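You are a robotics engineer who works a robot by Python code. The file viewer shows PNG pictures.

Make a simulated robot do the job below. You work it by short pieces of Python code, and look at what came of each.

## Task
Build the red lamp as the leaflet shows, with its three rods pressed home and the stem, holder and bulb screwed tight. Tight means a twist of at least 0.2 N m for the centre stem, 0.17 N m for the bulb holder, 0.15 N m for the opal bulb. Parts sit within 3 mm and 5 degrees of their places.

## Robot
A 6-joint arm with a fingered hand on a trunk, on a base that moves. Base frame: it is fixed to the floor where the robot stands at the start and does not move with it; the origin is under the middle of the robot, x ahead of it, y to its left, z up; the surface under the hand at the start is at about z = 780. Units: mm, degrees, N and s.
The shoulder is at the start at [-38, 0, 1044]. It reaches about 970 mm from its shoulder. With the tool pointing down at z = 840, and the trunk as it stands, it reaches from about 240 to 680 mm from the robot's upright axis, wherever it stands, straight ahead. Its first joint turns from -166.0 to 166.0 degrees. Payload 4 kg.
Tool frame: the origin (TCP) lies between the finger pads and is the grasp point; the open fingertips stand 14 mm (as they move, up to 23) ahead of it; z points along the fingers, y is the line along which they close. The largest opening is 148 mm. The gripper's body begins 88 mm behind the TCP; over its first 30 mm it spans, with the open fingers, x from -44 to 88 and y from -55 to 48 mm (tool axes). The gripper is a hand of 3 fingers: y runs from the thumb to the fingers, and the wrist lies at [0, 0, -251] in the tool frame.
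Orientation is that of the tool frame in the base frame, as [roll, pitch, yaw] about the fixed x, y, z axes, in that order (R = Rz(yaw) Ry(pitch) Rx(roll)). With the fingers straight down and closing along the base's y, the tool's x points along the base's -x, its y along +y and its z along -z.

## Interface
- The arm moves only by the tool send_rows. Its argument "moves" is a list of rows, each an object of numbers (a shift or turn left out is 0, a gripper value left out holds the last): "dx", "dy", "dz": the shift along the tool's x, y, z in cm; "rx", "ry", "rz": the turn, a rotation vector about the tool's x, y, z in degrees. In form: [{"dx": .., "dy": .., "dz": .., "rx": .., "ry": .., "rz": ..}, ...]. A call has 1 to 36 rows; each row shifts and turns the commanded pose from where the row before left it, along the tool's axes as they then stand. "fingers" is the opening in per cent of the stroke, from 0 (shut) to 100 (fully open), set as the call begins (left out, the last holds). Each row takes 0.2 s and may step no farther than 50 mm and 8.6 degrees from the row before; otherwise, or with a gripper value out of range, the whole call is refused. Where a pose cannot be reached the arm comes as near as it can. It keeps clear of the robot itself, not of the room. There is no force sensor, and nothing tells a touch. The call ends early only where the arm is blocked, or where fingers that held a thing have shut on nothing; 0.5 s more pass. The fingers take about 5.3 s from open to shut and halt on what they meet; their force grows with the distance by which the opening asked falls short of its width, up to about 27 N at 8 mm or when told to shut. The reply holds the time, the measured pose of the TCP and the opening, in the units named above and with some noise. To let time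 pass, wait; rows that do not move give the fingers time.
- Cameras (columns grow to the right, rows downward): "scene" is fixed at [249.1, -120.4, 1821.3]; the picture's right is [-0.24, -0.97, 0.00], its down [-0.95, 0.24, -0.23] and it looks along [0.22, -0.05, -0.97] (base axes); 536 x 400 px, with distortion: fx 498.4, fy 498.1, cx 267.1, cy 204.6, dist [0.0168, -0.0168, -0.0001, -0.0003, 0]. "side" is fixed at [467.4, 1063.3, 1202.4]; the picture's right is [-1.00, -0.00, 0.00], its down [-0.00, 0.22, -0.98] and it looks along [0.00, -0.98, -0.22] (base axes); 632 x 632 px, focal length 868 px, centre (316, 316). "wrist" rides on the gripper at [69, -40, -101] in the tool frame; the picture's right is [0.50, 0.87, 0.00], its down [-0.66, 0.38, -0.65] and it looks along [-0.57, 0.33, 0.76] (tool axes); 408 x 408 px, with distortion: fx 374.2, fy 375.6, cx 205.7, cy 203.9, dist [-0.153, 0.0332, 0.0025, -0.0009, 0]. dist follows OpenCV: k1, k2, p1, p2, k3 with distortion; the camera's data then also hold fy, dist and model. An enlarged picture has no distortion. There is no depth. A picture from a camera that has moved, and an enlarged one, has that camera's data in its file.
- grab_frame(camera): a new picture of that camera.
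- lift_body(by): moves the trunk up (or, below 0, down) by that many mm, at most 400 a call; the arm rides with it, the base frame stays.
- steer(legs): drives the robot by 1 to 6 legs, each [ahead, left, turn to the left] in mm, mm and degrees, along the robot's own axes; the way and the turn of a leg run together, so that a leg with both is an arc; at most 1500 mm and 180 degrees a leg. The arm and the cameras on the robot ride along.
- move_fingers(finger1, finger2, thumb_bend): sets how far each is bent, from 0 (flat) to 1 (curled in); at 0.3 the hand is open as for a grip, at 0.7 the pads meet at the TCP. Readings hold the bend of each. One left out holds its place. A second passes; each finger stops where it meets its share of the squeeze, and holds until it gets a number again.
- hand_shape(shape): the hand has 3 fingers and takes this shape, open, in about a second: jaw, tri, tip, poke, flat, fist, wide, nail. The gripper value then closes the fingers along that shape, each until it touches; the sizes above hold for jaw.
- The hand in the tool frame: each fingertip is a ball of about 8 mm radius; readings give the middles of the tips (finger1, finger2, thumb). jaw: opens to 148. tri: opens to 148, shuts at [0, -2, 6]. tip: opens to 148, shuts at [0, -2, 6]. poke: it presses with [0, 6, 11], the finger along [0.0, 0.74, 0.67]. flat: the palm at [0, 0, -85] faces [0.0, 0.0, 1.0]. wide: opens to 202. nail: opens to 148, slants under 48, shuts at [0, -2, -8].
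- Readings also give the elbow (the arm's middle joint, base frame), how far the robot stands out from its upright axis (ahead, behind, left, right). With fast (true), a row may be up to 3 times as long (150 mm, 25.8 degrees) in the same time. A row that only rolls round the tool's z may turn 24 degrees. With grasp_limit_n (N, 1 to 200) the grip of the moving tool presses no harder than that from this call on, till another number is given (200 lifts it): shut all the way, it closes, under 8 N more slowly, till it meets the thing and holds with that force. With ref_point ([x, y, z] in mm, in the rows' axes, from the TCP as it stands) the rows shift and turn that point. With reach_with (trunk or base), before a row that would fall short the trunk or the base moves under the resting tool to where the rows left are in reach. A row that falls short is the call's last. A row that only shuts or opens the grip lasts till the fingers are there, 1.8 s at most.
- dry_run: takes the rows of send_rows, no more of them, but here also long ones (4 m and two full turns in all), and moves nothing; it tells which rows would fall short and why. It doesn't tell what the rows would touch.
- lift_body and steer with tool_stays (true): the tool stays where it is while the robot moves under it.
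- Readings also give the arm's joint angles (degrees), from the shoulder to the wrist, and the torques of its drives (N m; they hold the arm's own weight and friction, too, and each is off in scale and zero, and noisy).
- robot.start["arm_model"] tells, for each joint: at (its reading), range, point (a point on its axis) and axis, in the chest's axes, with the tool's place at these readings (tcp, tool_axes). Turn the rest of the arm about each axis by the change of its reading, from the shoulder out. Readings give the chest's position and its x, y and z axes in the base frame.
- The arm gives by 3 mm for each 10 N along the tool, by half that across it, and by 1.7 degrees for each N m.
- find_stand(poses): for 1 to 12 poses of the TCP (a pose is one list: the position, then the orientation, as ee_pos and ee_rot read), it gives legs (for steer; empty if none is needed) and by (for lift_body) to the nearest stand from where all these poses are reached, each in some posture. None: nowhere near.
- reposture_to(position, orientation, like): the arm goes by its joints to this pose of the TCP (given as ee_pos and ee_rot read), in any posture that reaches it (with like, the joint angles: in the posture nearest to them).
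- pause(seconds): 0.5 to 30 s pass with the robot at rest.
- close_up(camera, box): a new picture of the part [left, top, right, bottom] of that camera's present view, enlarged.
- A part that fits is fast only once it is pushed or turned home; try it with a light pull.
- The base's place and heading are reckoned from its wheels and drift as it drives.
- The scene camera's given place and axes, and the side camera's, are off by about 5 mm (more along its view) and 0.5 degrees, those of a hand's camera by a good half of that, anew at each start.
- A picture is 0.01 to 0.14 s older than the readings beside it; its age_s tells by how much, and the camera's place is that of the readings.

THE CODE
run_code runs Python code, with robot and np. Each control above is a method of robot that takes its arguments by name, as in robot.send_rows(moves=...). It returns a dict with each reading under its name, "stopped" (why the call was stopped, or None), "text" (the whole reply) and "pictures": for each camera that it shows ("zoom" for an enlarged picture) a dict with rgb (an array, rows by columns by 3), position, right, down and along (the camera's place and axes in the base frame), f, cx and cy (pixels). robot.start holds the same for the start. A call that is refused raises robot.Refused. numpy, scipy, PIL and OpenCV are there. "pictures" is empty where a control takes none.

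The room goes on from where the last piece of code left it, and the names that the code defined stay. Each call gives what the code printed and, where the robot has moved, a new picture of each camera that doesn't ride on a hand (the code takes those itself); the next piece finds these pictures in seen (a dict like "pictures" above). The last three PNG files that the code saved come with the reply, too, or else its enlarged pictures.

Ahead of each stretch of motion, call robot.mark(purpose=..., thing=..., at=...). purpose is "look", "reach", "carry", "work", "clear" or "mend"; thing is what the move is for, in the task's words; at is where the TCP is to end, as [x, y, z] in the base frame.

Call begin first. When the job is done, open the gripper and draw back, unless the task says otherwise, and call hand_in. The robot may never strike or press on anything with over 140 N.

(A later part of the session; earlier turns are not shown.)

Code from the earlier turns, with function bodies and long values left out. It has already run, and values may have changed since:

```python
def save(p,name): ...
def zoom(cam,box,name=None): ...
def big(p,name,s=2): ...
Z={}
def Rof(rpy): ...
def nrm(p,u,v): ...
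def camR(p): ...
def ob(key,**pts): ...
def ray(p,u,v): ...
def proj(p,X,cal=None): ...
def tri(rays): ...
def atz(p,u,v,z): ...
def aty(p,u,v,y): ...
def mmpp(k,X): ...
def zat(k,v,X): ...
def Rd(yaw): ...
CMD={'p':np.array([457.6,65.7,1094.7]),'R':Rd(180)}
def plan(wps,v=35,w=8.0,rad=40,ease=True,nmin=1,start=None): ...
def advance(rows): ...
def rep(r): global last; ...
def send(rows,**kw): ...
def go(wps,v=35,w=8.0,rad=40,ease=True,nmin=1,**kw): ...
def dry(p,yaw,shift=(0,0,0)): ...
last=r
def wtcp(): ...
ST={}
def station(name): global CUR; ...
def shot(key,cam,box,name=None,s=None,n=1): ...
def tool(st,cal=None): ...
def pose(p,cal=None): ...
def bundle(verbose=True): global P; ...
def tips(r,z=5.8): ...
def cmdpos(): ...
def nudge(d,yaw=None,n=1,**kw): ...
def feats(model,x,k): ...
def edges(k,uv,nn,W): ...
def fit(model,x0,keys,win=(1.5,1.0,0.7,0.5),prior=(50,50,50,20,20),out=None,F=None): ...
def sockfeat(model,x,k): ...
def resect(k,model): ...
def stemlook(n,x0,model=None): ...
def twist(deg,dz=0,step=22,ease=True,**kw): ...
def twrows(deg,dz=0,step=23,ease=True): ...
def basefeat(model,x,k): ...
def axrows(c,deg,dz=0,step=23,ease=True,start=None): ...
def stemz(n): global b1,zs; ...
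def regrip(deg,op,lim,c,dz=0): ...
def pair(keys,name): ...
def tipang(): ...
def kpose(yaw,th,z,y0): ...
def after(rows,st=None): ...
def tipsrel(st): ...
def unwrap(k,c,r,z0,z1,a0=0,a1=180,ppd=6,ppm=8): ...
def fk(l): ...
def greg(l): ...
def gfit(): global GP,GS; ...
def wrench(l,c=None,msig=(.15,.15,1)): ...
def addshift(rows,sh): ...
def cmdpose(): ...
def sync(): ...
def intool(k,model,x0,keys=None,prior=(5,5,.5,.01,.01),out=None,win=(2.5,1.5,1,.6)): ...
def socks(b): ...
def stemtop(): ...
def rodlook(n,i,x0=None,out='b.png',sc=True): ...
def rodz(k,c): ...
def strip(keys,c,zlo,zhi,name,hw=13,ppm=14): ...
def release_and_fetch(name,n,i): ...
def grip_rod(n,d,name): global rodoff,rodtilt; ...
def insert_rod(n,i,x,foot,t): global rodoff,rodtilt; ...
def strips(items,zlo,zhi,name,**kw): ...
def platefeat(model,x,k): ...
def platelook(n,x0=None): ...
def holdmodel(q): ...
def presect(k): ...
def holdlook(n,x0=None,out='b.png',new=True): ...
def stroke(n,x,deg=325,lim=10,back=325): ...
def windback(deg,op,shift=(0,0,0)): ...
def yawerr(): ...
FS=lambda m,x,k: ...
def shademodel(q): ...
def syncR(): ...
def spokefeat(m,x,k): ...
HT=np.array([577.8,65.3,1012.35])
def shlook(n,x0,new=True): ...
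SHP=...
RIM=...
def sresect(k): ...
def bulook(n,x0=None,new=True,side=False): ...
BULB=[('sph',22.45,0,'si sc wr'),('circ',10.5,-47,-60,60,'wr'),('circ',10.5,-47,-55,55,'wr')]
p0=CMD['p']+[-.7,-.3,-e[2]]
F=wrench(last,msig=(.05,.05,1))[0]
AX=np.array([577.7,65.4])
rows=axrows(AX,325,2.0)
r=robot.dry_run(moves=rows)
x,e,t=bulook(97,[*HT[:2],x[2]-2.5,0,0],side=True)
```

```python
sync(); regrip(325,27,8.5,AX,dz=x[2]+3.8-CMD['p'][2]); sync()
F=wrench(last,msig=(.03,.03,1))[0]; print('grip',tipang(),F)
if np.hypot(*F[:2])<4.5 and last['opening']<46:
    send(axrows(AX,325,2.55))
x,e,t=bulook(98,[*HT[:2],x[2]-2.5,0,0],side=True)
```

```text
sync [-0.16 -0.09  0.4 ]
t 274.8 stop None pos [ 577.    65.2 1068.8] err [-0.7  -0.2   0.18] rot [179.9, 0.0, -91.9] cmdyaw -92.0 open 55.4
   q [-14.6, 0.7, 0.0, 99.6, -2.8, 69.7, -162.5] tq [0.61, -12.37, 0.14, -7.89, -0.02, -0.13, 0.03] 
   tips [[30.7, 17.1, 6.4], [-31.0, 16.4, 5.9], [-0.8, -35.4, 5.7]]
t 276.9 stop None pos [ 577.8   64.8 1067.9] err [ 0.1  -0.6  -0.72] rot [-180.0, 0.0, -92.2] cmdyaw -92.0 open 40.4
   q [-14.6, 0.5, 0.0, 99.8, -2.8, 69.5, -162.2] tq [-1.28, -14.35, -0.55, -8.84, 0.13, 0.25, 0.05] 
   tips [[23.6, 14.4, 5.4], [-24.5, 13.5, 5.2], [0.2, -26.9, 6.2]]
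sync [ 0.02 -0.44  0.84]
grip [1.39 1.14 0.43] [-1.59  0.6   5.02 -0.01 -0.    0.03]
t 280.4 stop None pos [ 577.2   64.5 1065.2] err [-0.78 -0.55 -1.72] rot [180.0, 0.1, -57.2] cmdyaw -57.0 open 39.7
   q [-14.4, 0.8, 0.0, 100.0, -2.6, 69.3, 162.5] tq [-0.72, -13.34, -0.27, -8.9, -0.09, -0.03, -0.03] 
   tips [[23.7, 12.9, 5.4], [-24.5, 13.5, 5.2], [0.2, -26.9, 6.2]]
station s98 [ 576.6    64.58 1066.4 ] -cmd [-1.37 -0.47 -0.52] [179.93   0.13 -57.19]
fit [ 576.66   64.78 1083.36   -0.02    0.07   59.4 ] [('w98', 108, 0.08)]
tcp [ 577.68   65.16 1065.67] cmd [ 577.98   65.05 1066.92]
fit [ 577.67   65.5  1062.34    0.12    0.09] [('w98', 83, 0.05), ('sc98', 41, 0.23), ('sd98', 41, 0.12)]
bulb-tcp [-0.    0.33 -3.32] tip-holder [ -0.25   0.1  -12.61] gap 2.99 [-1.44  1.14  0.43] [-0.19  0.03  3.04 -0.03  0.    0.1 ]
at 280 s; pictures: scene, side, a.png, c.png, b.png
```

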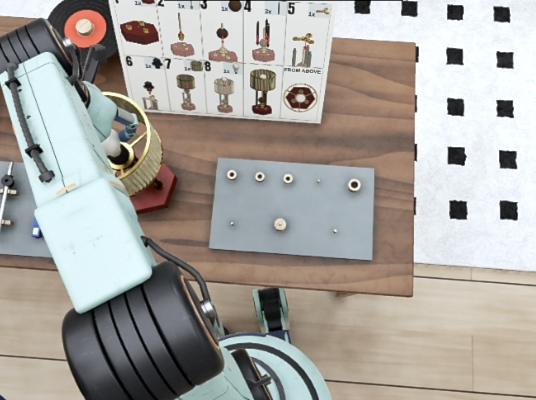

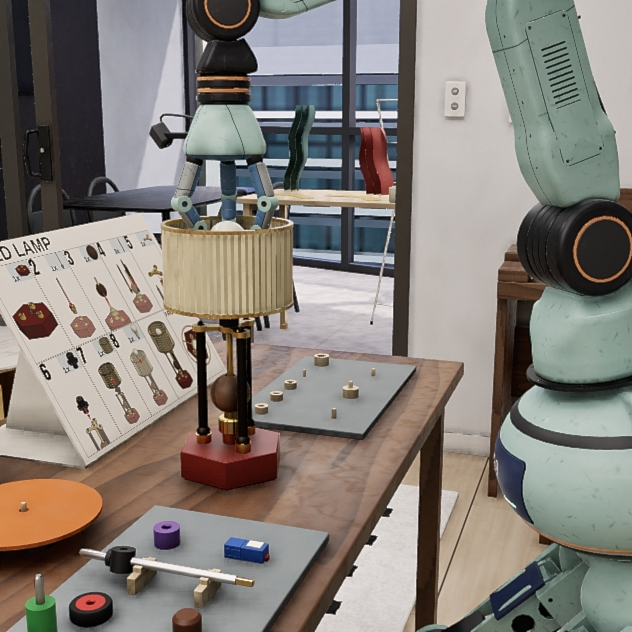

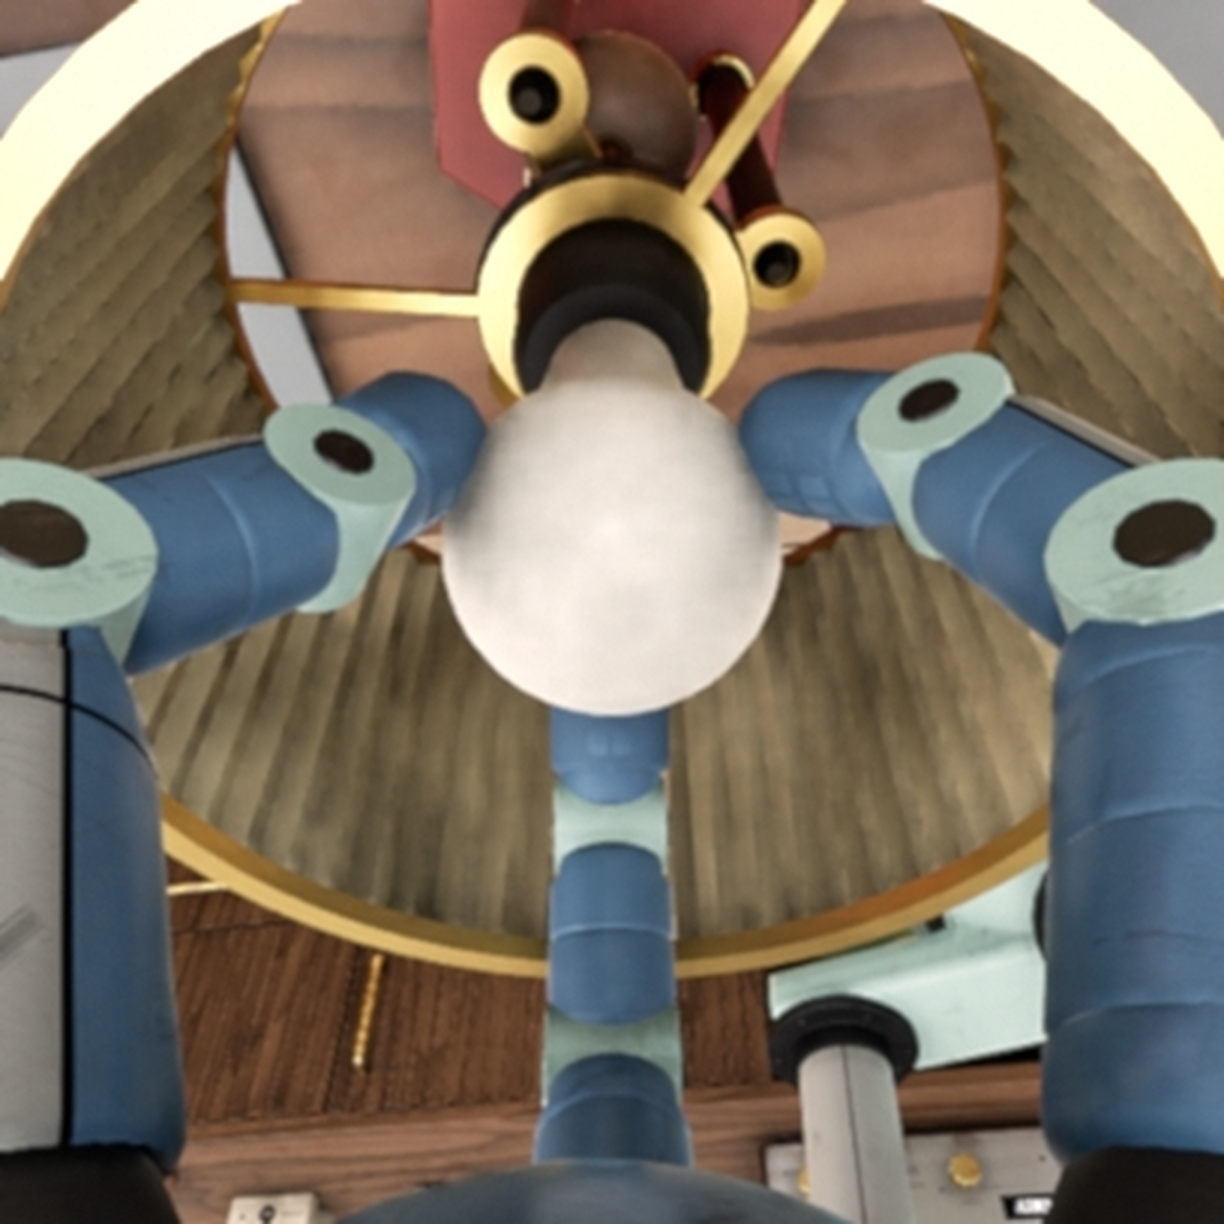

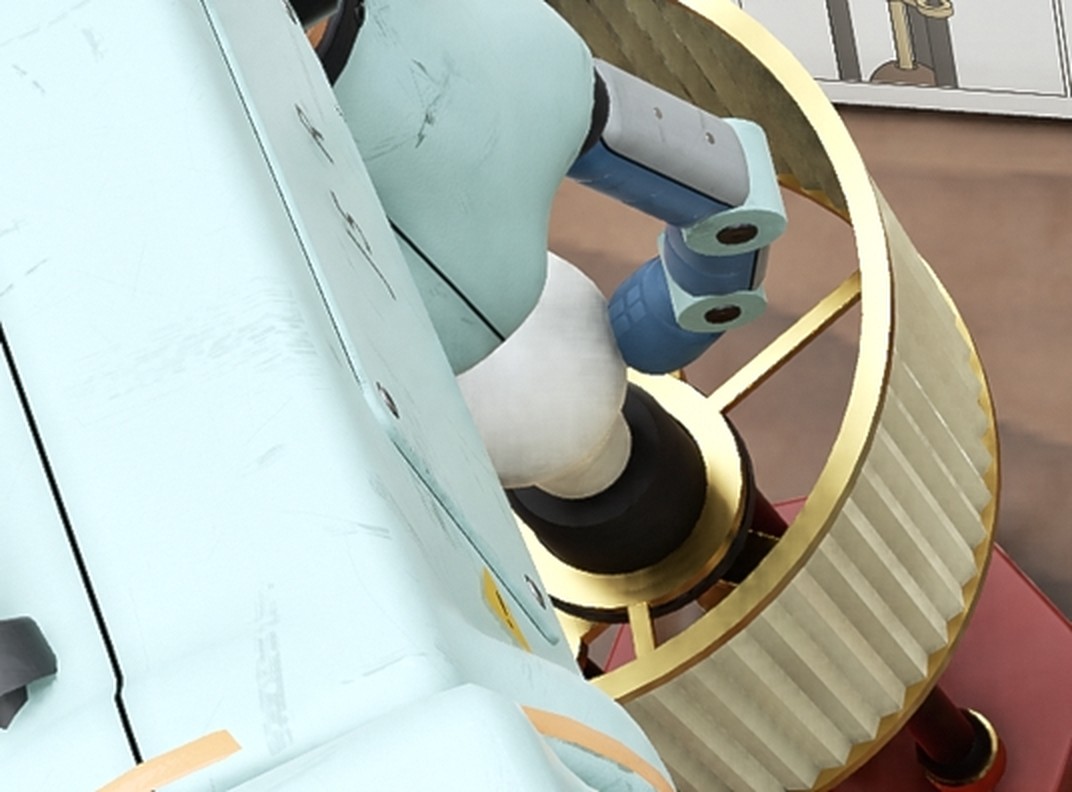

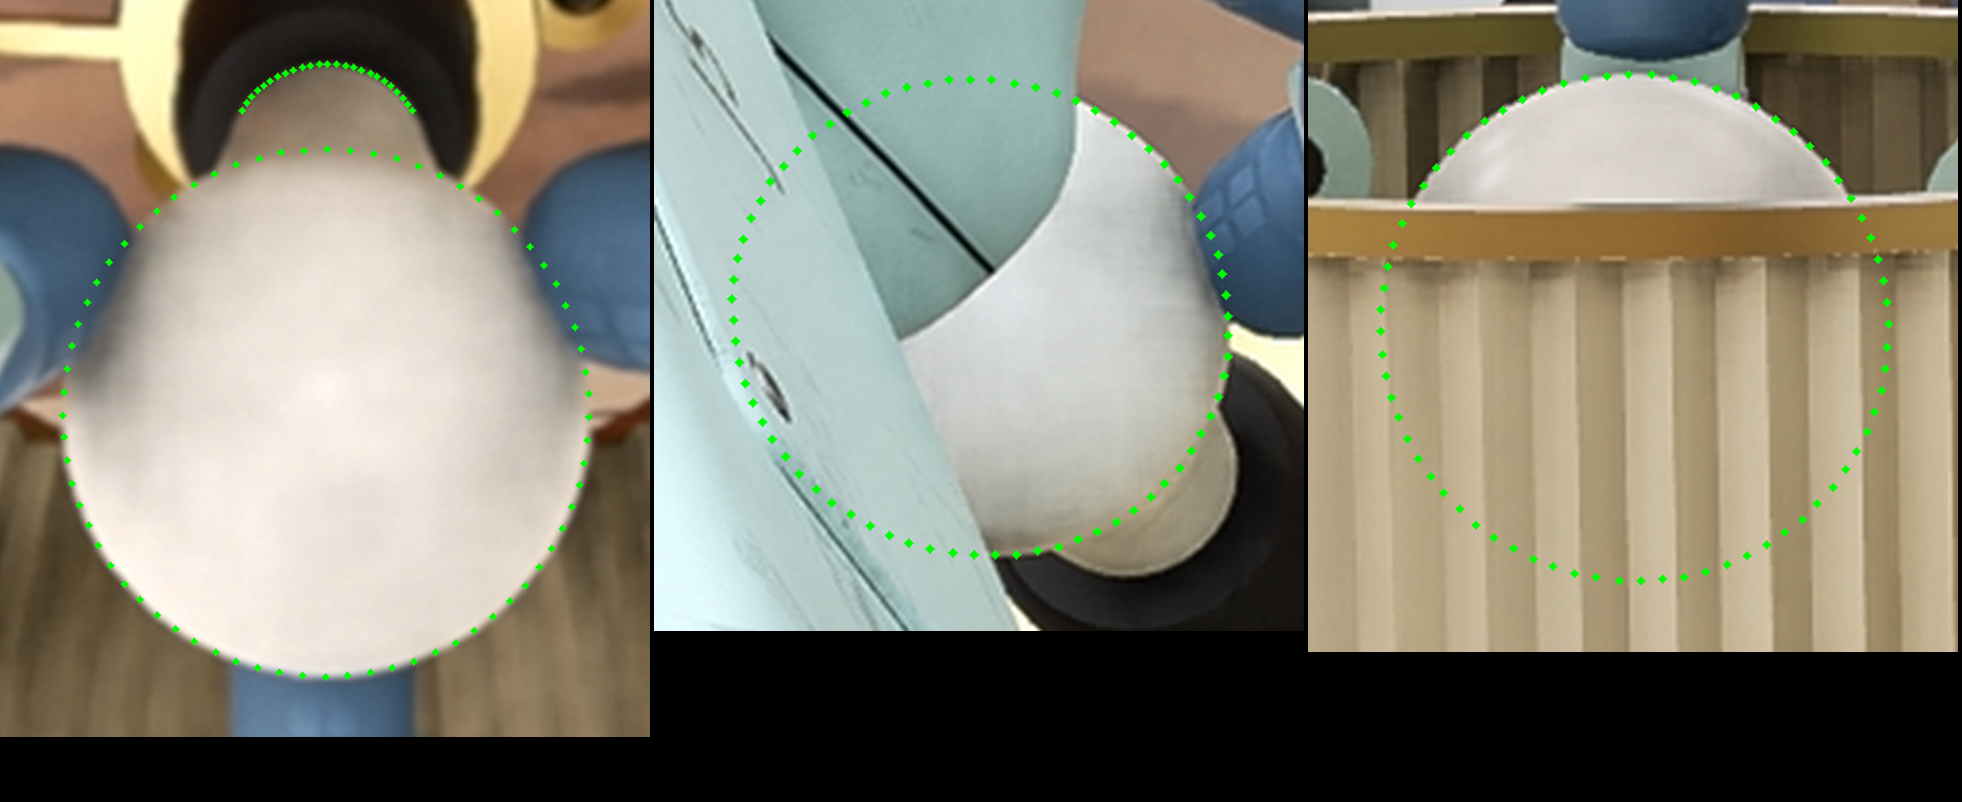

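```python
sync(); regrip(325,27,11,AX,dz=x[2]+3.6-CMD['p'][2]); sync()
F=wrench(last,msig=(.03,.03,1))[0]; print('grip',tipang(),F)
tot=0
if np.hypot(*F[:2])<4.5 and last['opening']<46:
    for deg in (72,75,75,24,22,22,20):
        send(axrows(AX,deg,deg/360*2.8+(0.25*max(F[2],0) if tot==0 else 0),step=20 if deg>30 else 8,ease=deg>30)); tot+=deg
        F=wrench(last,msig=(.03,.03,1))[0]; print('TOT',tot,tipang(),F,'yawerr',yawerr())
        if last['joint torques'][6]>0.14 or tipang().mean()<-2.5 or np.hypot(*F[:2])>4.5: break
x,e,t=bulook(99,[*HT[:2],x[2]-tot/360*2.8,0,0],side=True)
```

```text
sync [-0.01  0.29 -0.25]
t 285.3 stop None pos [ 576.3   64.9 1064.8] err [-1.4  -0.5  -1.14] rot [-179.9, -0.1, -92.2] cmdyaw -92.0 open 54.3
   q [-14.6, 0.6, 0.0, 100.2, -2.9, 69.1, -162.2] tq [0.32, -12.03, -0.33, -7.76, -0.04, -0.1, 0.05] 
   tips [[30.9, 18.2, 5.6], [-30.1, 18.7, 5.8], [-0.7, -35.0, 5.1]]
t 287.2 stop None pos [ 578.1   64.8 1063.9] err [ 0.4  -0.6  -2.04] rot [-179.9, -0.2, -92.2] cmdyaw -92.0 open 38.0
   q [-14.6, 0.6, 0.0, 100.4, -3.0, 68.9, -162.1] tq [-1.19, -14.19, 0.18, -8.68, 0.11, 0.21, 0.06] 
   tips [[23.8, 12.9, 4.4], [-22.6, 12.5, 5.3], [0.0, -26.9, 6.2]]
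sync [-0.45  0.48 -0.37]
grip [-1.54  1.05  0.  ] [-1.41  0.56  4.59 -0.01 -0.    0.02]
t 288.5 stop None pos [ 577.9   65.3 1063.9] err [-0.12 -0.68  0.04] rot [-179.8, -0.2, -164.4] cmdyaw -164.0 open 37.6
   q [-14.7, 0.9, 0.0, 100.2, -3.1, 69.0, -89.8] tq [-0.31, -14.84, 0.47, -10.67, 0.06, -0.06, 0.08] 
   tips [[23.8, 12.9, 4.4], [-22.6, 12.5, 5.3], [0.0, -26.9, 6.2]]
TOT 72 [-1.54  1.05  0.  ] [ 0.25  0.4   7.04 -0.    0.01 -0.03] yawerr -0.3997430307493078
t 290.0 stop None pos [ 577.8   64.6 1063.6] err [-0.54 -0.64  0.32] rot [-179.7, 0.1, 120.6] cmdyaw 121.0 open 37.6
   q [-14.4, 1.0, 0.0, 100.2, -2.8, 69.0, -15.3] tq [0.6, -14.27, -0.08, -10.41, -0.37, 0.1, 0.01] 
   tips [[23.5, 13.2, 6.3], [-22.6, 12.5, 5.3], [0.0, -26.9, 6.2]]
TOT 147 [-0.68  1.05  0.  ] [ 0.26 -1.73  5.89 -0.    0.01  0.03] yawerr -0.4003436938183987
t 291.6 stop None pos [ 577.9   65.3 1062.3] err [ 0.19  0.56 -0.39] rot [-179.9, -0.1, 45.8] cmdyaw 46.0 open 37.8
   q [-14.3, 0.7, 0.0, 100.6, -2.5, 68.5, 59.5] tq [0.95, -14.54, 0.19, -8.18, -0.09, 0.62, 0.13] 
   tips [[23.5, 13.2, 6.3], [-22.6, 12.5, 5.3], [0.2, -25.7, 6.7]]
TOT 222 [-0.68  1.05  0.45] [-2.61 -1.75  4.9   0.01 -0.   -0.11] yawerr -0.19998553439929143
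t 292.5 stop None pos [ 577.8   65.  1061.9] err [ 0.36  0.21 -0.61] rot [-180.0, -0.1, 21.8] cmdyaw 22.0 open 37.8
   q [-14.4, 0.7, 0.0, 100.6, -2.7, 68.4, 83.6] tq [0.44, -14.07, -0.23, -7.58, 0.14, 0.4, 0.06] 
   tips [[23.5, 12.8, 5.2], [-22.6, 12.5, 5.3], [-0.4, -27.3, 4.4]]
TOT 246 [-1.42  1.05 -0.84] [-2.28 -0.46  3.37  0.01 -0.   -0.04] yawerr -0.2000728514799448
t 293.8 stop None pos [ 577.9   64.8 1062. ] err [ 0.67 -0.13 -0.33] rot [-179.8, -0.2, -0.1] cmdyaw 0.0 open 37.8
   q [-14.3, 0.6, 0.0, 100.8, -2.6, 68.2, 105.4] tq [0.15, -14.81, -0.15, -9.63, 0.13, 0.25, 0.0] 
   tips [[23.0, 12.5, 6.0], [-22.6, 12.5, 5.3], [-0.4, -27.3, 4.4]]
TOT 268 [-1.48  1.05 -0.84] [-1.48 -0.09  6.42  0.01  0.01  0.02] yawerr -0.0997336296286435
t 294.8 stop None pos [ 577.5   65.1 1061.2] err [ 0.41 -0.04 -0.96] rot [-179.8, 0.2, -22.0] cmdyaw -22.0 open 38.4
   q [-14.3, 0.8, 0.0, 100.6, -2.4, 68.6, 127.2] tq [-0.85, -15.01, -0.54, -9.13, 0.38, 0.41, 0.07] 
   tips [[23.2, 12.9, 4.8], [-22.6, 12.5, 5.3], [-0.4, -27.3, 4.4]]
TOT 290 [-0.92  1.05 -0.84] [-2.44  0.94  6.41 -0.    0.   -0.02] yawerr -0.0004419682870998836
t 295.7 stop None pos [ 577.    65.4 1061. ] err [-0.04  0.04 -1.01] rot [-179.9, 0.2, -42.2] cmdyaw -42.0 open 38.3
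   q [-14.5, 0.7, 0.0, 100.7, -2.7, 68.5, 147.7] tq [-2.07, -14.96, -0.17, -8.56, 0.65, 0.69, 0.07] 
   tips [[23.2, 12.9, 4.8], [-22.6, 12.5, 5.3], [-0.4, -27.3, 4.4]]
TOT 310 [-0.92  1.05 -0.84] [-3.96  2.1   6.26 -0.01 -0.    0.  ] yawerr -0.20025718178892374
station s99 [ 576.43   64.49 1061.82] -cmd [-0.61 -0.88 -0.19] [-179.99    0.18  -42.17]
fit [ 576.75   65.   1082.89   -0.01    0.09   59.04] [('w99', 104, 0.07)]
tcp [ 577.41   64.84 1061.57] cmd [ 577.04   65.36 1062.01]
fit [ 577.28   65.57 1059.83   -0.26    0.15] [('w99', 87, 0.08), ('sc99', 42, 0.2), ('sd99', 38, 0.18)]
bulb-tcp [-0.14  0.72 -1.74] tip-holder [ -0.24   0.11 -15.12] gap 0.48 [-0.92  1.05 -0.84] [-3.97  2.15  6.27 -0.03 -0.01  0.  ]
at 296 s; pictures: scene, side, a.png, c.png, b.png
```

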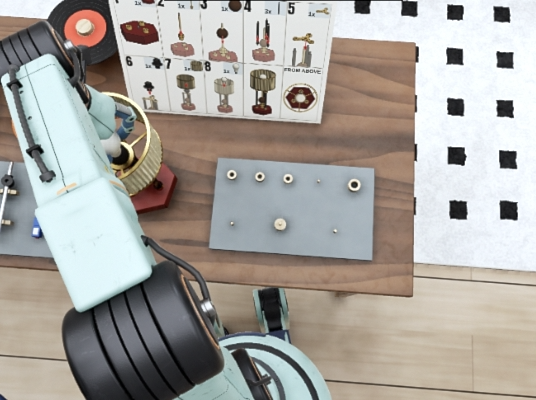

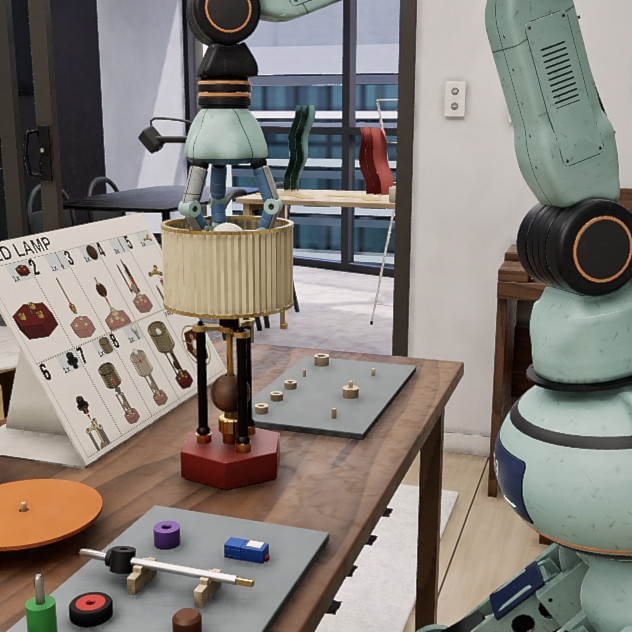

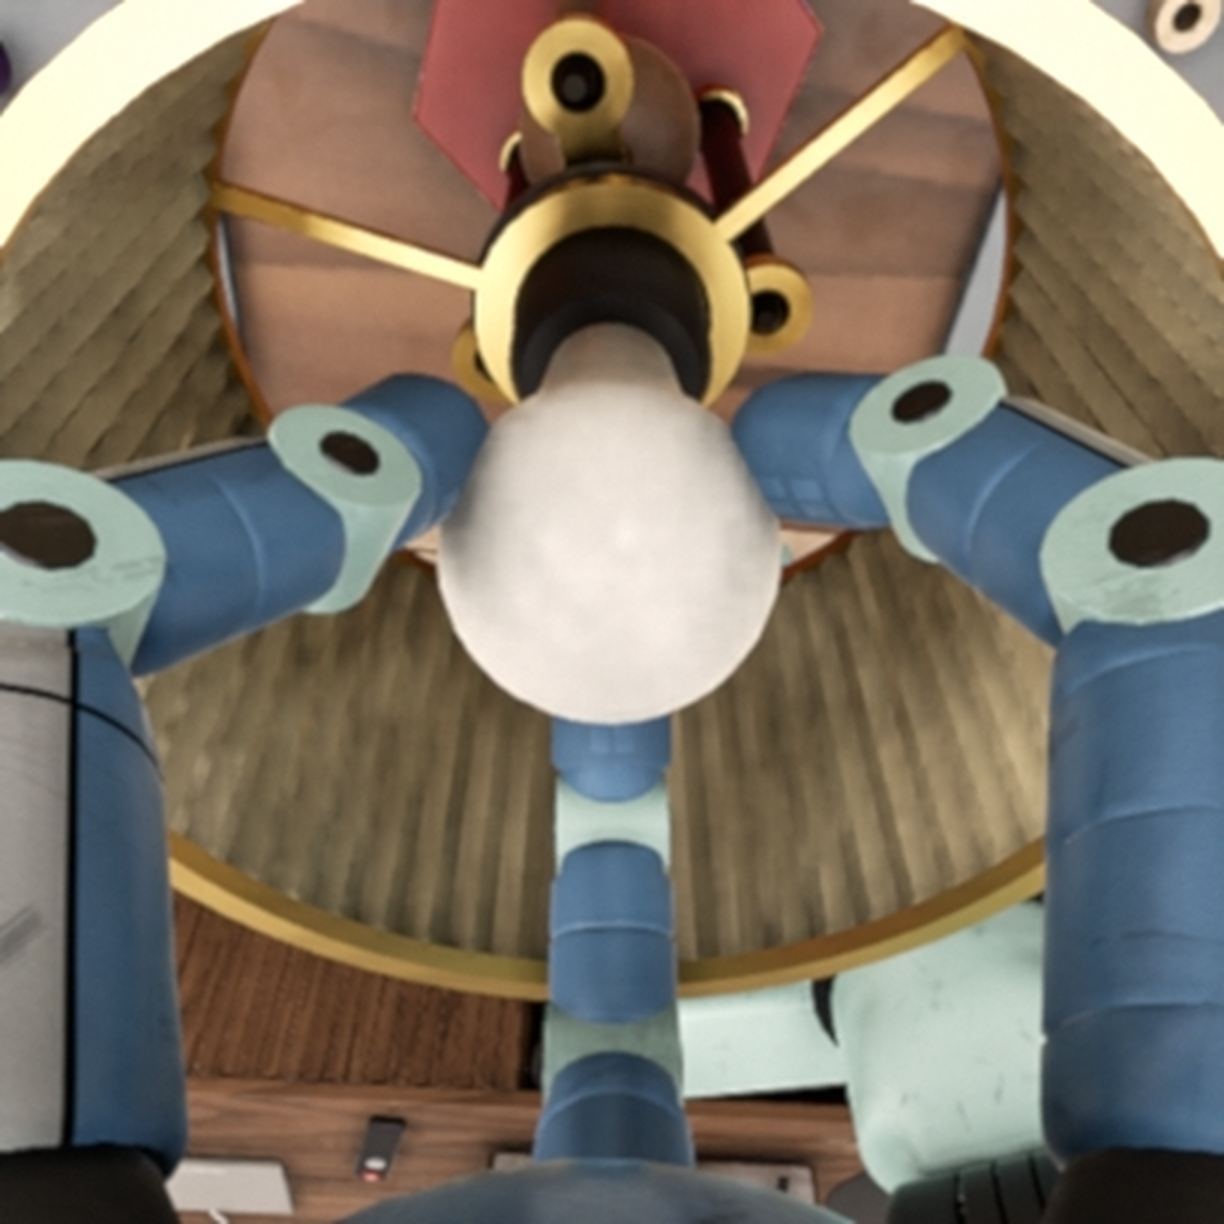

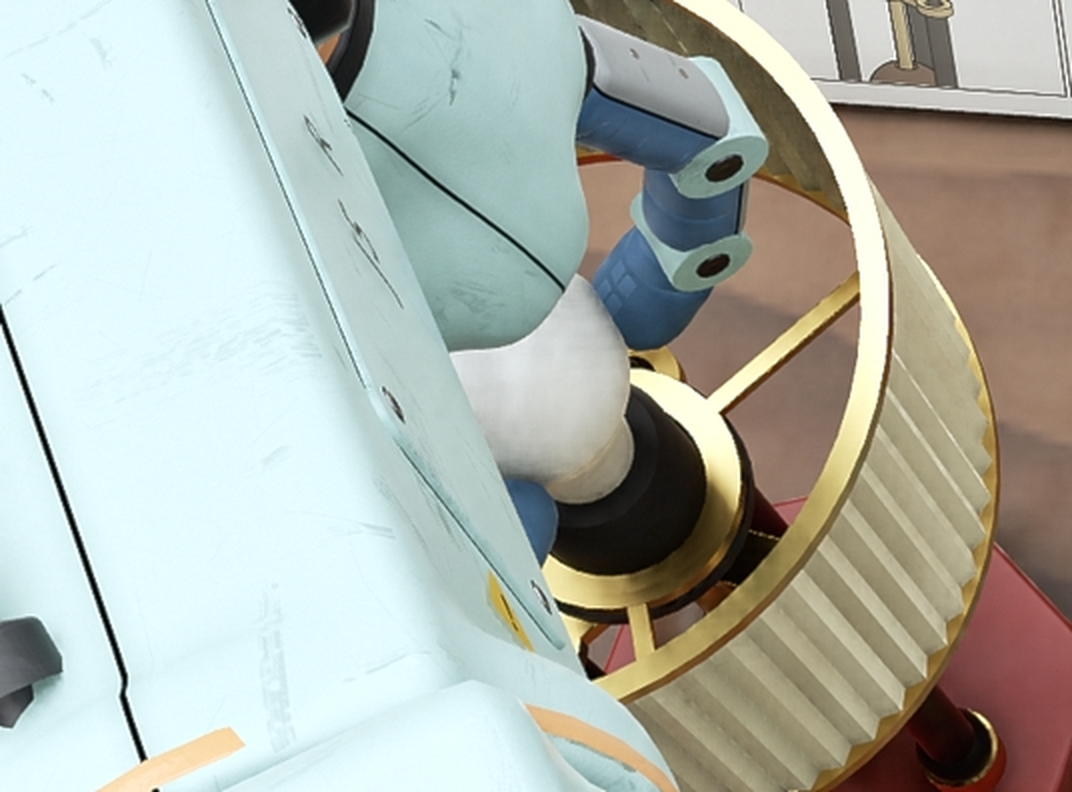

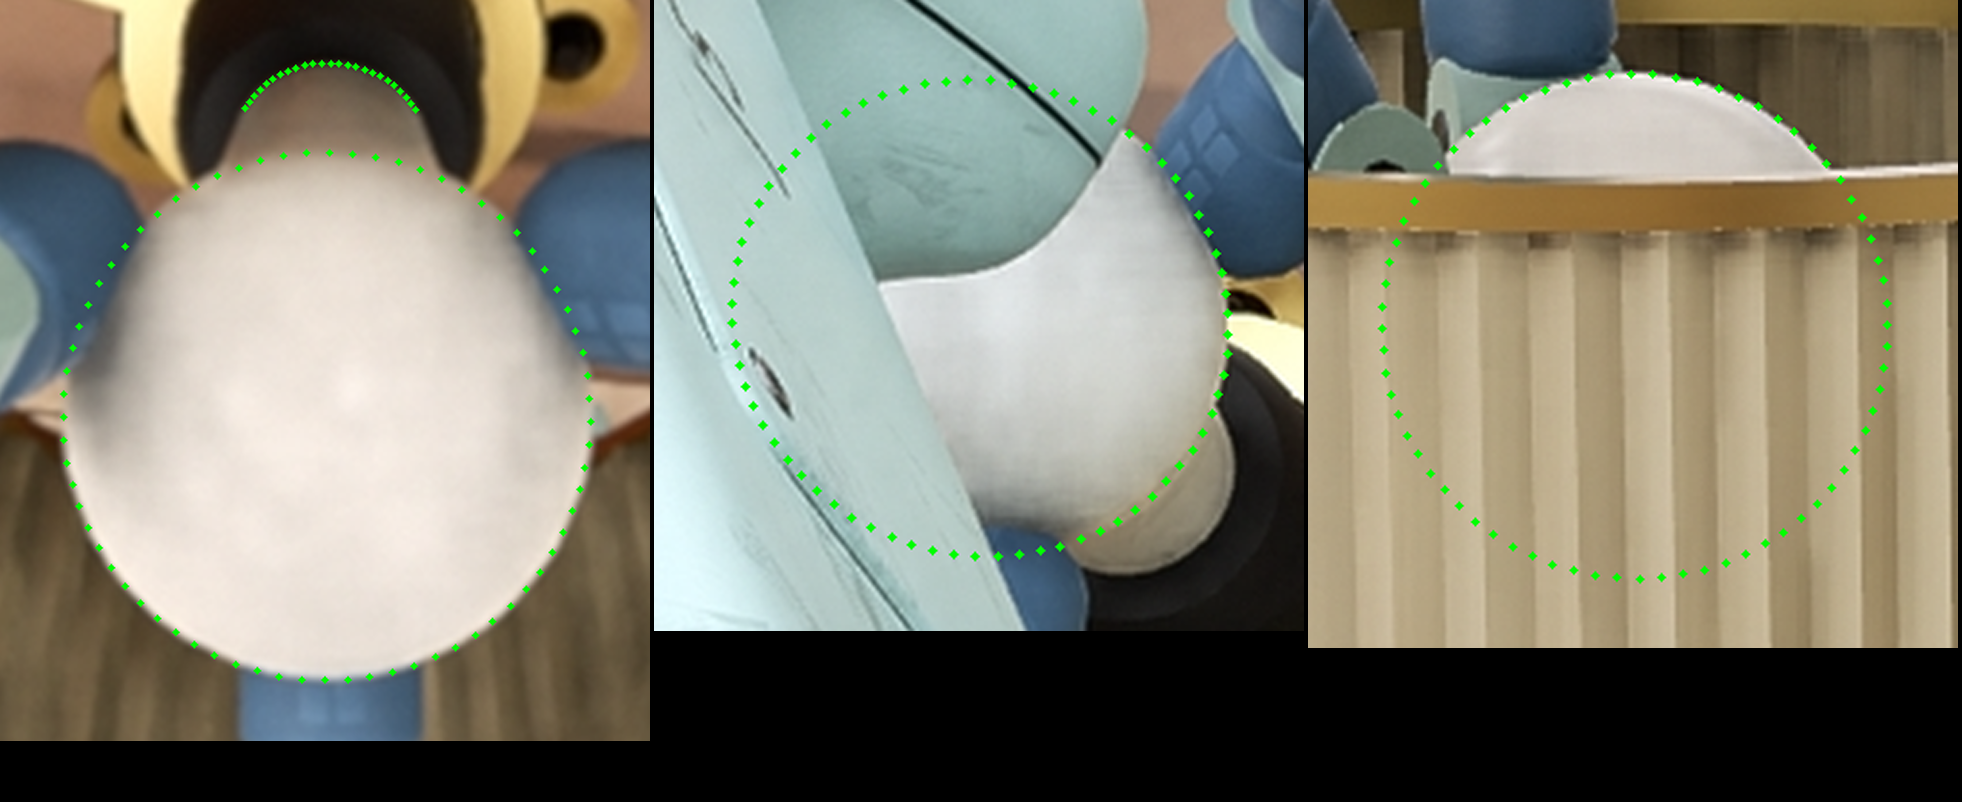

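```python
AX=np.array([577.95,65.4])
sync(); regrip(160,27,12,AX,dz=x[2]+3.4-CMD['p'][2]); sync()
F=wrench(last,msig=(.03,.03,1))[0]; print('grip',tipang(),F)
def turn(deg,F):
    rows=twrows(deg,deg/360*2.8,8,False); d=CMD['R'].T@(-np.r_[np.clip(F[:2]*.12,-.5,.5),np.clip((F[2]+1)*.3,-1,2)])/10
    rows[0]['dz']+=float(d[2]); rows[0].update(dx=float(d[0]),dy=float(d[1])); send(rows)
    F=wrench(last,msig=(.03,.03,1))[0]; print('   TOT',tot+deg,tipang(),F,'yawerr',round(yawerr(),2)); return F
tot=0
if np.hypot(*F[:2])<4.5 and last['opening']<46:
    for deg in (56,16,16,16,16,16):
        F=turn(deg,F); tot+=deg
        if last['joint torques'][6]>0.14 or tipang().mean()<-2.5 or np.hypot(*F[:2])>4.5: break
x,e,t=bulook(100,[*HT[:2],x[2]-tot/360*2.8,0,0],side=True)
```

```text
sync [-0.45 -0.06 -0.91]
t 299.4 stop None pos [ 578.3   64.8 1064.9] err [ 0.35 -0.6   1.67] rot [-179.9, -0.1, 117.9] cmdyaw 118.0 open 56.4
   q [-14.4, 1.0, 0.0, 99.9, -2.7, 69.1, -12.5] tq [0.52, -11.98, -0.45, -8.06, 0.02, -0.08, 0.11] 
   tips [[31.4, 18.8, 6.0], [-29.8, 18.2, 5.8], [0.3, -35.3, 5.2]]
t 301.4 stop None pos [ 578.7   64.6 1063.2] err [ 0.75 -0.8  -0.03] rot [-180.0, -0.1, 117.9] cmdyaw 118.0 open 42.1
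   q [-14.4, 1.1, 0.0, 100.0, -2.6, 69.0, -12.6] tq [-0.34, -13.49, 0.17, -8.85, -0.03, -0.04, 0.08] 
   tips [[23.6, 14.3, 4.9], [-22.8, 12.8, 5.5], [-0.1, -28.2, 5.3]]
sync [0.22 0.37 0.81]
grip [ 1.21  0.69 -0.2 ] [ 0.16 -0.22  3.15 -0.01  0.   -0.02]
t 303.2 stop None pos [ 578.2   65.3 1061.5] err [ 0.05 -0.49 -0.85] rot [-179.9, -0.3, 61.8] cmdyaw 62.0 open 41.9
   q [-14.3, 0.8, 0.0, 100.5, -2.5, 68.6, 43.4] tq [-0.67, -12.11, -0.41, -6.7, 0.4, 0.14, 0.04] 
   tips [[23.0, 13.3, 4.9], [-23.2, 13.2, 5.2], [-0.1, -28.2, 5.3]]
   TOT 56 [ 0.04  0.36 -0.2 ] [-1.4   1.12 -0.62  0.   -0.    0.01] yawerr -0.2
t 304.4 stop None pos [ 578.4   63.8 1062.2] err [ 0.08 -1.86  0.09] rot [180.0, 0.0, 46.1] cmdyaw 46.0 open 41.9
   q [-14.4, 0.9, 0.0, 100.4, -2.8, 68.6, 59.4] tq [-0.44, -11.07, 0.09, -7.23, 0.27, 0.0, -0.05] 
   tips [[23.0, 13.3, 4.9], [-22.3, 14.1, 4.6], [-0.1, -28.2, 5.3]]
   TOT 72 [ 0.04 -2.3  -0.2 ] [-0.53  0.91 -1.96 -0.    0.01  0.09] yawerr 0.1
t 305.1 stop None pos [ 578.5   64.5 1060.8] err [ 0.12 -1.05 -1.48] rot [179.9, 0.2, 30.0] cmdyaw 30.0 open 41.5
   q [-14.5, 1.0, 0.0, 100.4, -2.8, 68.6, 75.5] tq [-1.6, -11.33, 0.1, -8.45, 0.44, -0.32, 0.08] 
   tips [[23.0, 13.3, 4.9], [-22.3, 14.1, 4.6], [-0.1, -28.2, 5.3]]
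   TOT 88 [ 0.04 -2.3  -0.2 ] [ 0.57  2.16 -0.78 -0.01  0.01 -0.  ] yawerr 0.0
t 305.9 stop None pos [ 578.5   64.1 1060.9] err [ 0.19 -1.19 -1.19] rot [-180.0, 0.2, 13.9] cmdyaw 14.0 open 41.5
   q [-14.3, 1.1, 0.0, 100.3, -2.7, 68.8, 91.6] tq [0.37, -13.23, -0.04, -9.74, -0.06, -0.61, 0.18] 
   tips [[23.2, 12.3, 5.3], [-22.3, 14.1, 4.6], [-0.1, -28.2, 5.3]]
   TOT 104 [-2.07 -2.3  -0.2 ] [ 2.23 -0.08  2.74 -0.    0.01 -0.14] yawerr -0.1
station s100 [ 578.15   63.57 1061.8 ] -cmd [-0.16 -1.72 -0.29] [179.97   0.16  13.83]
fit [ 577.95   64.34 1082.72    0.03    0.07   59.73] [('w100', 98, 0.07)]
tcp [ 577.95   64.58 1061.71] cmd [ 578.31   65.29 1062.09]
fit [ 577.92   65.57 1059.31    0.4     0.17] [('w100', 83, 0.06), ('sc100', 26, 0.26), ('sd100', 31, 0.18)]
bulb-tcp [-0.03  0.99 -2.4 ] tip-holder [ -0.32   0.09 -15.64] gap -0.04 [-2.07 -2.3  -0.2 ] [ 2.26 -0.08  2.75 -0.    0.01 -0.14]
at 306 s; pictures: scene, side, a.png, c.png, b.png
```

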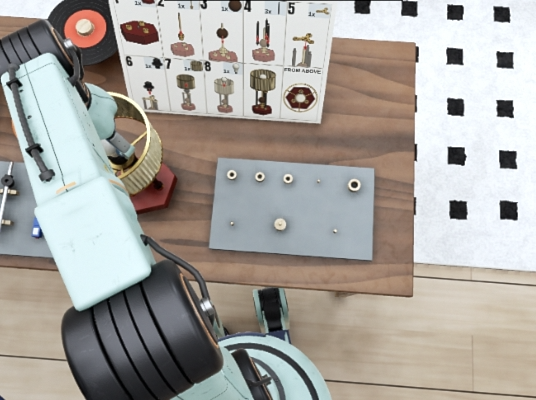

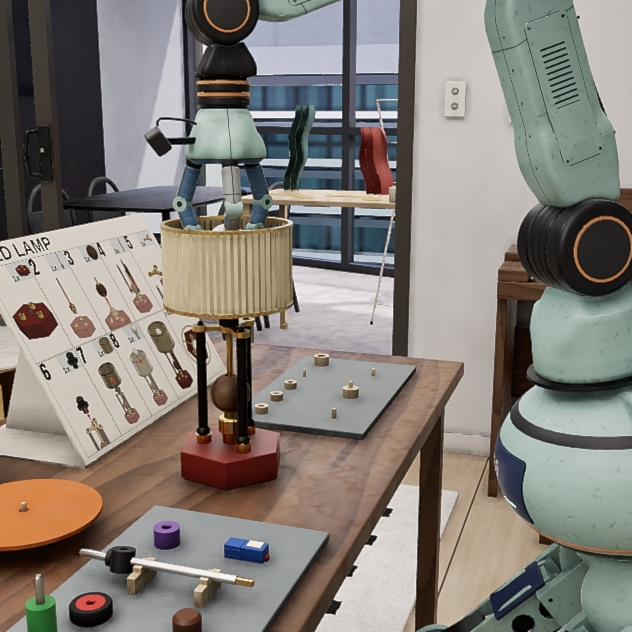

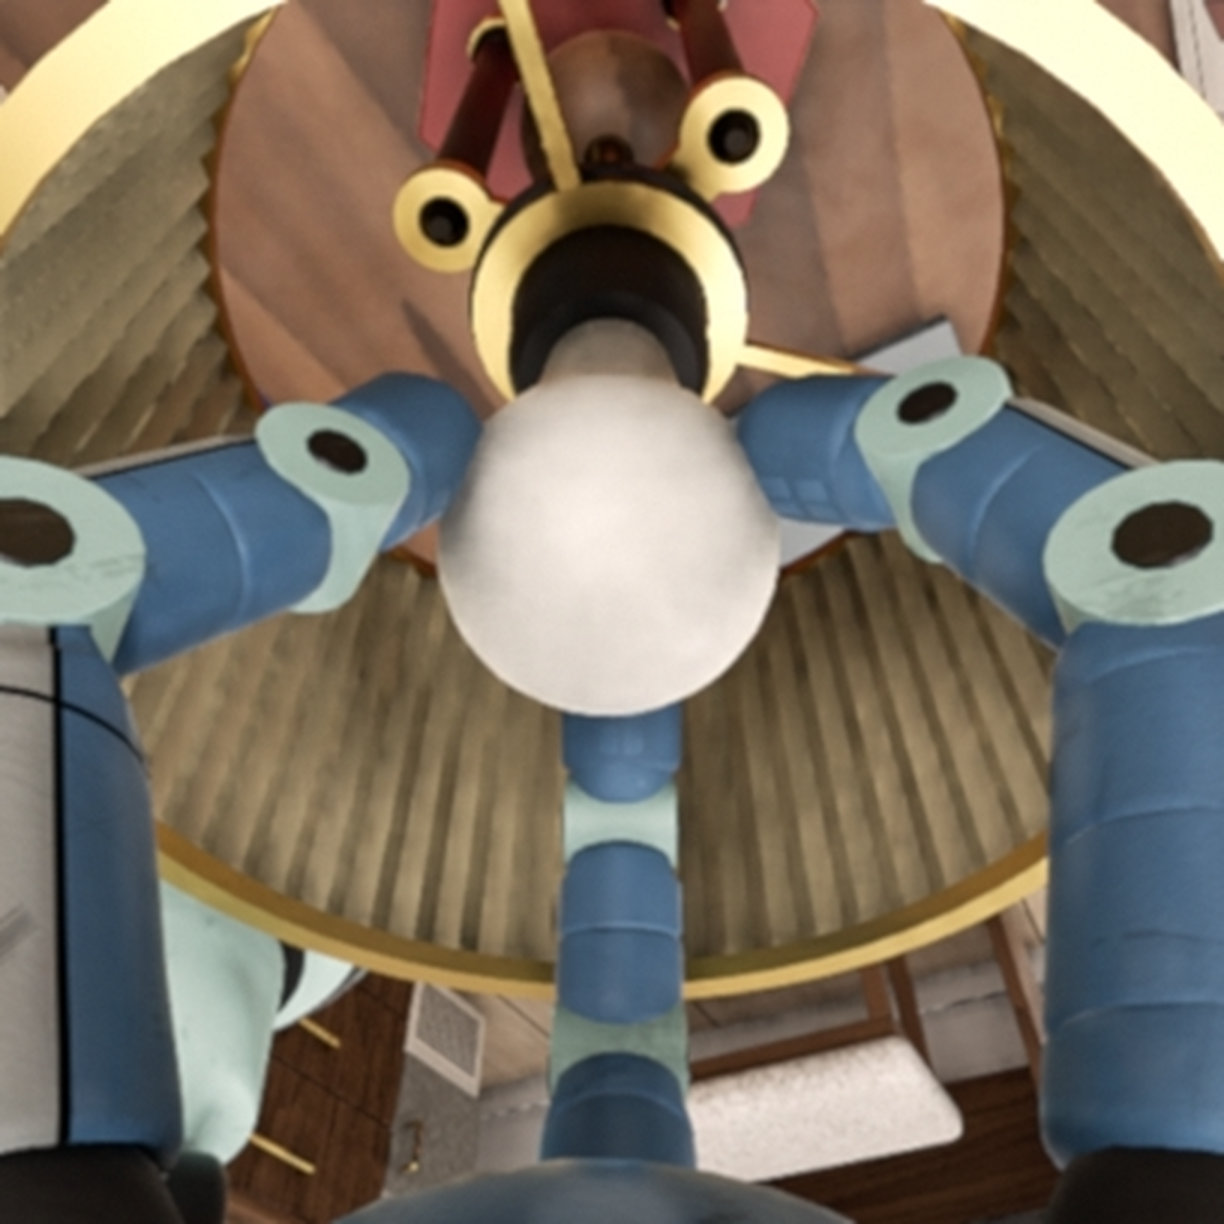

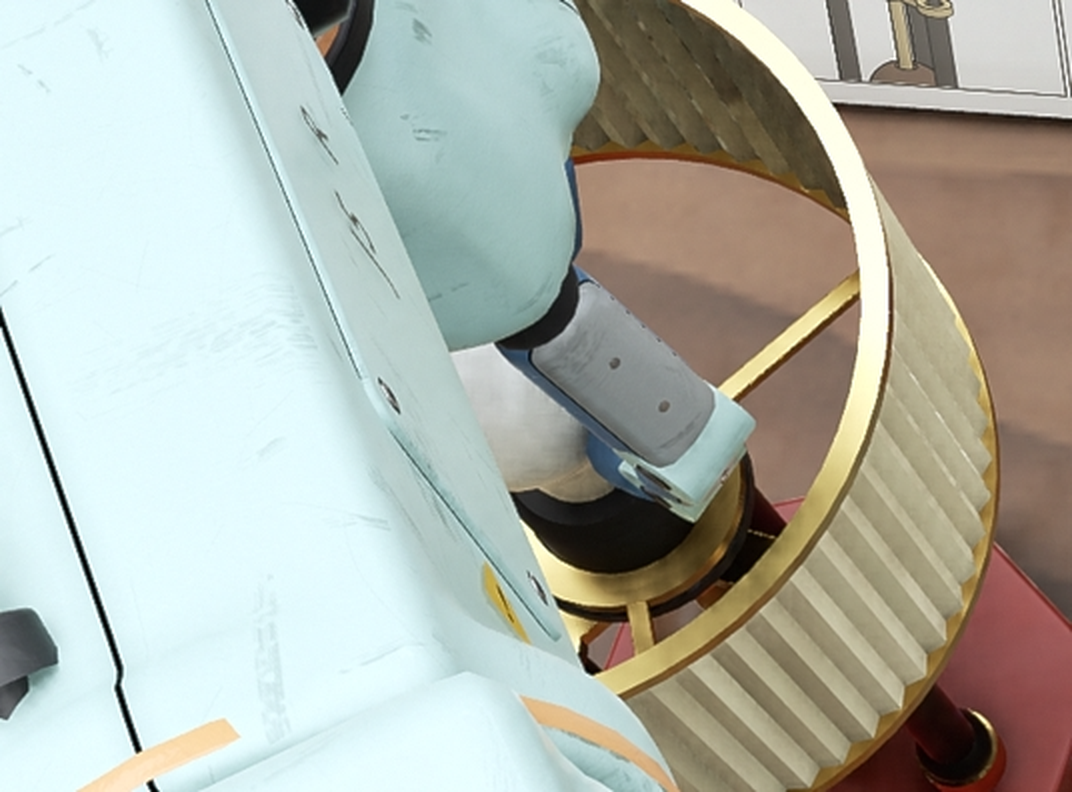

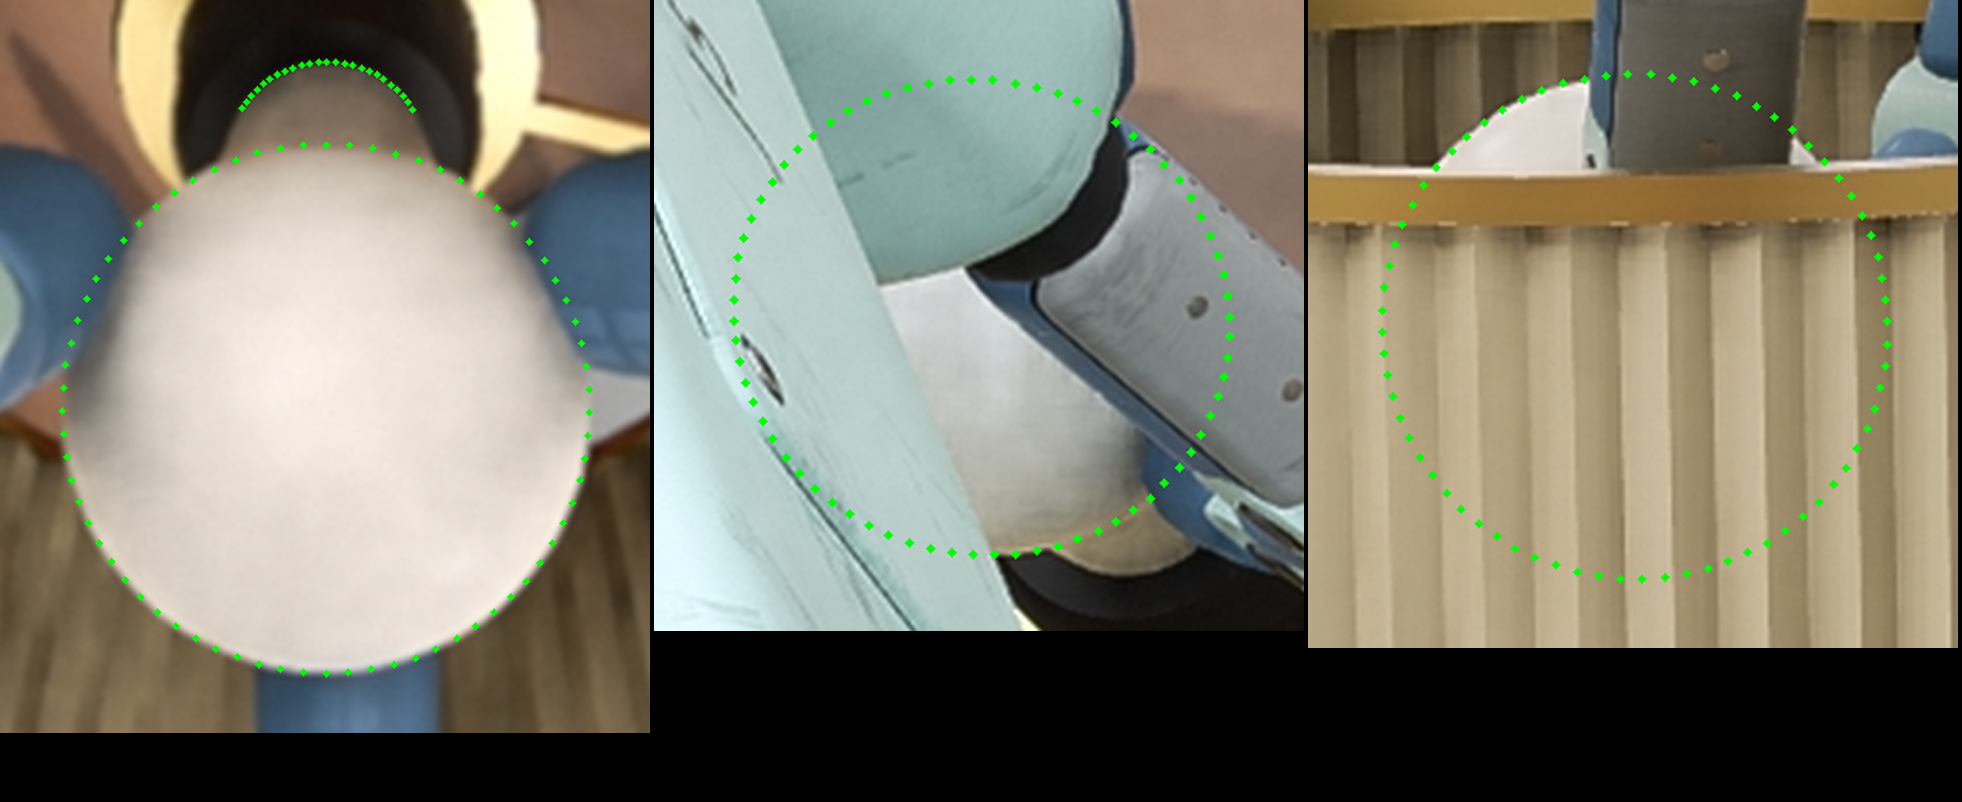

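```python
H=[-F[5]]
for deg in (8,6,5,5,5):
    F=turn(deg,F); tot+=deg; H.append(-F[5])
    if np.mean(H[-2:])>0.25 or abs(tipang()).max()>18 or np.hypot(*F[:2])>4.5: break
print(H)
x,e,t=bulook(101,[*HT[:2],x[2]-.1,0,0],side=True)
```

```text
t 306.5 stop None pos [ 578.3   64.2 1060.5] err [ 0.26 -1.1  -0.4 ] rot [180.0, 0.2, 6.4] cmdyaw 6.0 open 41.5
   q [-14.4, 1.1, 0.0, 100.3, -2.8, 68.7, 99.1] tq [-0.72, -12.52, -0.39, -8.51, 0.2, -0.36, 0.22] 
   tips [[23.2, 12.3, 5.3], [-22.3, 14.1, 4.6], [-0.1, -28.2, 5.3]]
   TOT 112 [-2.07 -2.3  -0.2 ] [ 0.82  0.92  0.9  -0.01  0.   -0.15] yawerr 0.4
t 307.1 stop None pos [ 578.6   64.4 1059.8] err [ 0.66 -0.79 -0.49] rot [179.9, 0.3, 0.2] cmdyaw 0.0 open 41.2
   q [-14.4, 1.2, 0.0, 100.4, -2.8, 68.6, 105.3] tq [-0.38, -12.72, 0.17, -8.01, 0.35, -0.19, 0.26] 
   tips [[23.2, 12.3, 5.3], [-20.5, 15.0, 4.1], [0.9, -26.8, 5.2]]
   TOT 118 [-2.07 -6.19  1.92] [-0.04  1.1   0.91 -0.   -0.   -0.21] yawerr 0.2
t 307.8 stop None pos [ 578.8   65.7 1058.8] err [ 0.85  0.64 -0.88] rot [-180.0, -0.1, -4.8] cmdyaw -5.0 open 42.1
   q [-14.5, 1.1, 0.0, 100.7, -2.9, 68.1, 110.3] tq [-0.77, -12.94, -0.24, -9.21, 0.47, -0.72, 0.25] 
   tips [[22.3, 13.0, 4.8], [-20.5, 15.0, 4.1], [0.2, -25.9, 4.5]]
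   TOT 123 [ 0.24 -6.19  0.44] [ 1.87  2.25  1.82 -0.    0.   -0.2 ] yawerr 0.2
t 308.4 stop None pos [ 578.7   65.7 1057.6] err [ 0.98  0.91 -1.19] rot [179.9, -0.1, -9.8] cmdyaw -10.0 open 42.1
   q [-14.5, 1.0, 0.0, 100.9, -2.9, 67.9, 115.5] tq [-0.09, -12.81, -0.54, -8.41, 0.23, -0.41, 0.33] 
   tips [[22.3, 13.0, 4.8], [-20.5, 15.0, 4.1], [0.2, -25.9, 4.5]]
   TOT 128 [ 0.24 -6.19  0.44] [ 0.91  0.77  1.23 -0.   -0.   -0.28] yawerr 0.2
t 309.0 stop None pos [ 576.6   65.4 1057.3] err [-1.01  0.71 -0.78] rot [-179.9, -0.1, -14.8] cmdyaw -15.0 open 40.9
   q [-14.4, 1.0, 0.0, 101.3, -2.8, 67.6, 120.3] tq [0.67, -12.93, -0.32, -8.36, -0.4, -0.34, 0.38] 
   tips [[21.5, 13.7, 4.8], [-20.3, 12.4, 4.9], [0.2, -25.9, 4.5]]
   TOT 133 [ 2.51 -1.42  0.44] [ 1.34 -1.81  1.35 -0.01 -0.   -0.31] yawerr 0.2
[np.float64(0.13767946561980632), np.float64(0.14896270599309294), np.float64(0.2105443928369224), np.float64(0.19753103544204215), np.float64(0.27956044262491286), np.float64(0.30742052768006195)]
station s101 [ 575.85   64.35 1057.36] -cmd [-1.76 -0.35 -0.72] [-179.99   -0.14  -14.87]
fit [ 576.6    65.04 1083.26   -0.01    0.07   59.52] [('w101', 107, 0.08)]
tcp [ 577.     64.67 1056.73] cmd [ 577.61   64.69 1058.08]
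fit [ 577.69   65.24 1059.01    0.33   -0.23] [('w101', 92, 0.09), ('sc101', 37, 0.19), ('sd101', 36, 0.29)]
bulb-tcp [0.7  0.57 2.28] tip-holder [ -0.47   0.2  -15.94] gap -0.34 [ 2.51 -1.42  0.44] [ 1.32 -1.76  1.35 -0.02 -0.01 -0.31]
at 309 s; pictures: scene, side, a.png, c.png, b.png
```

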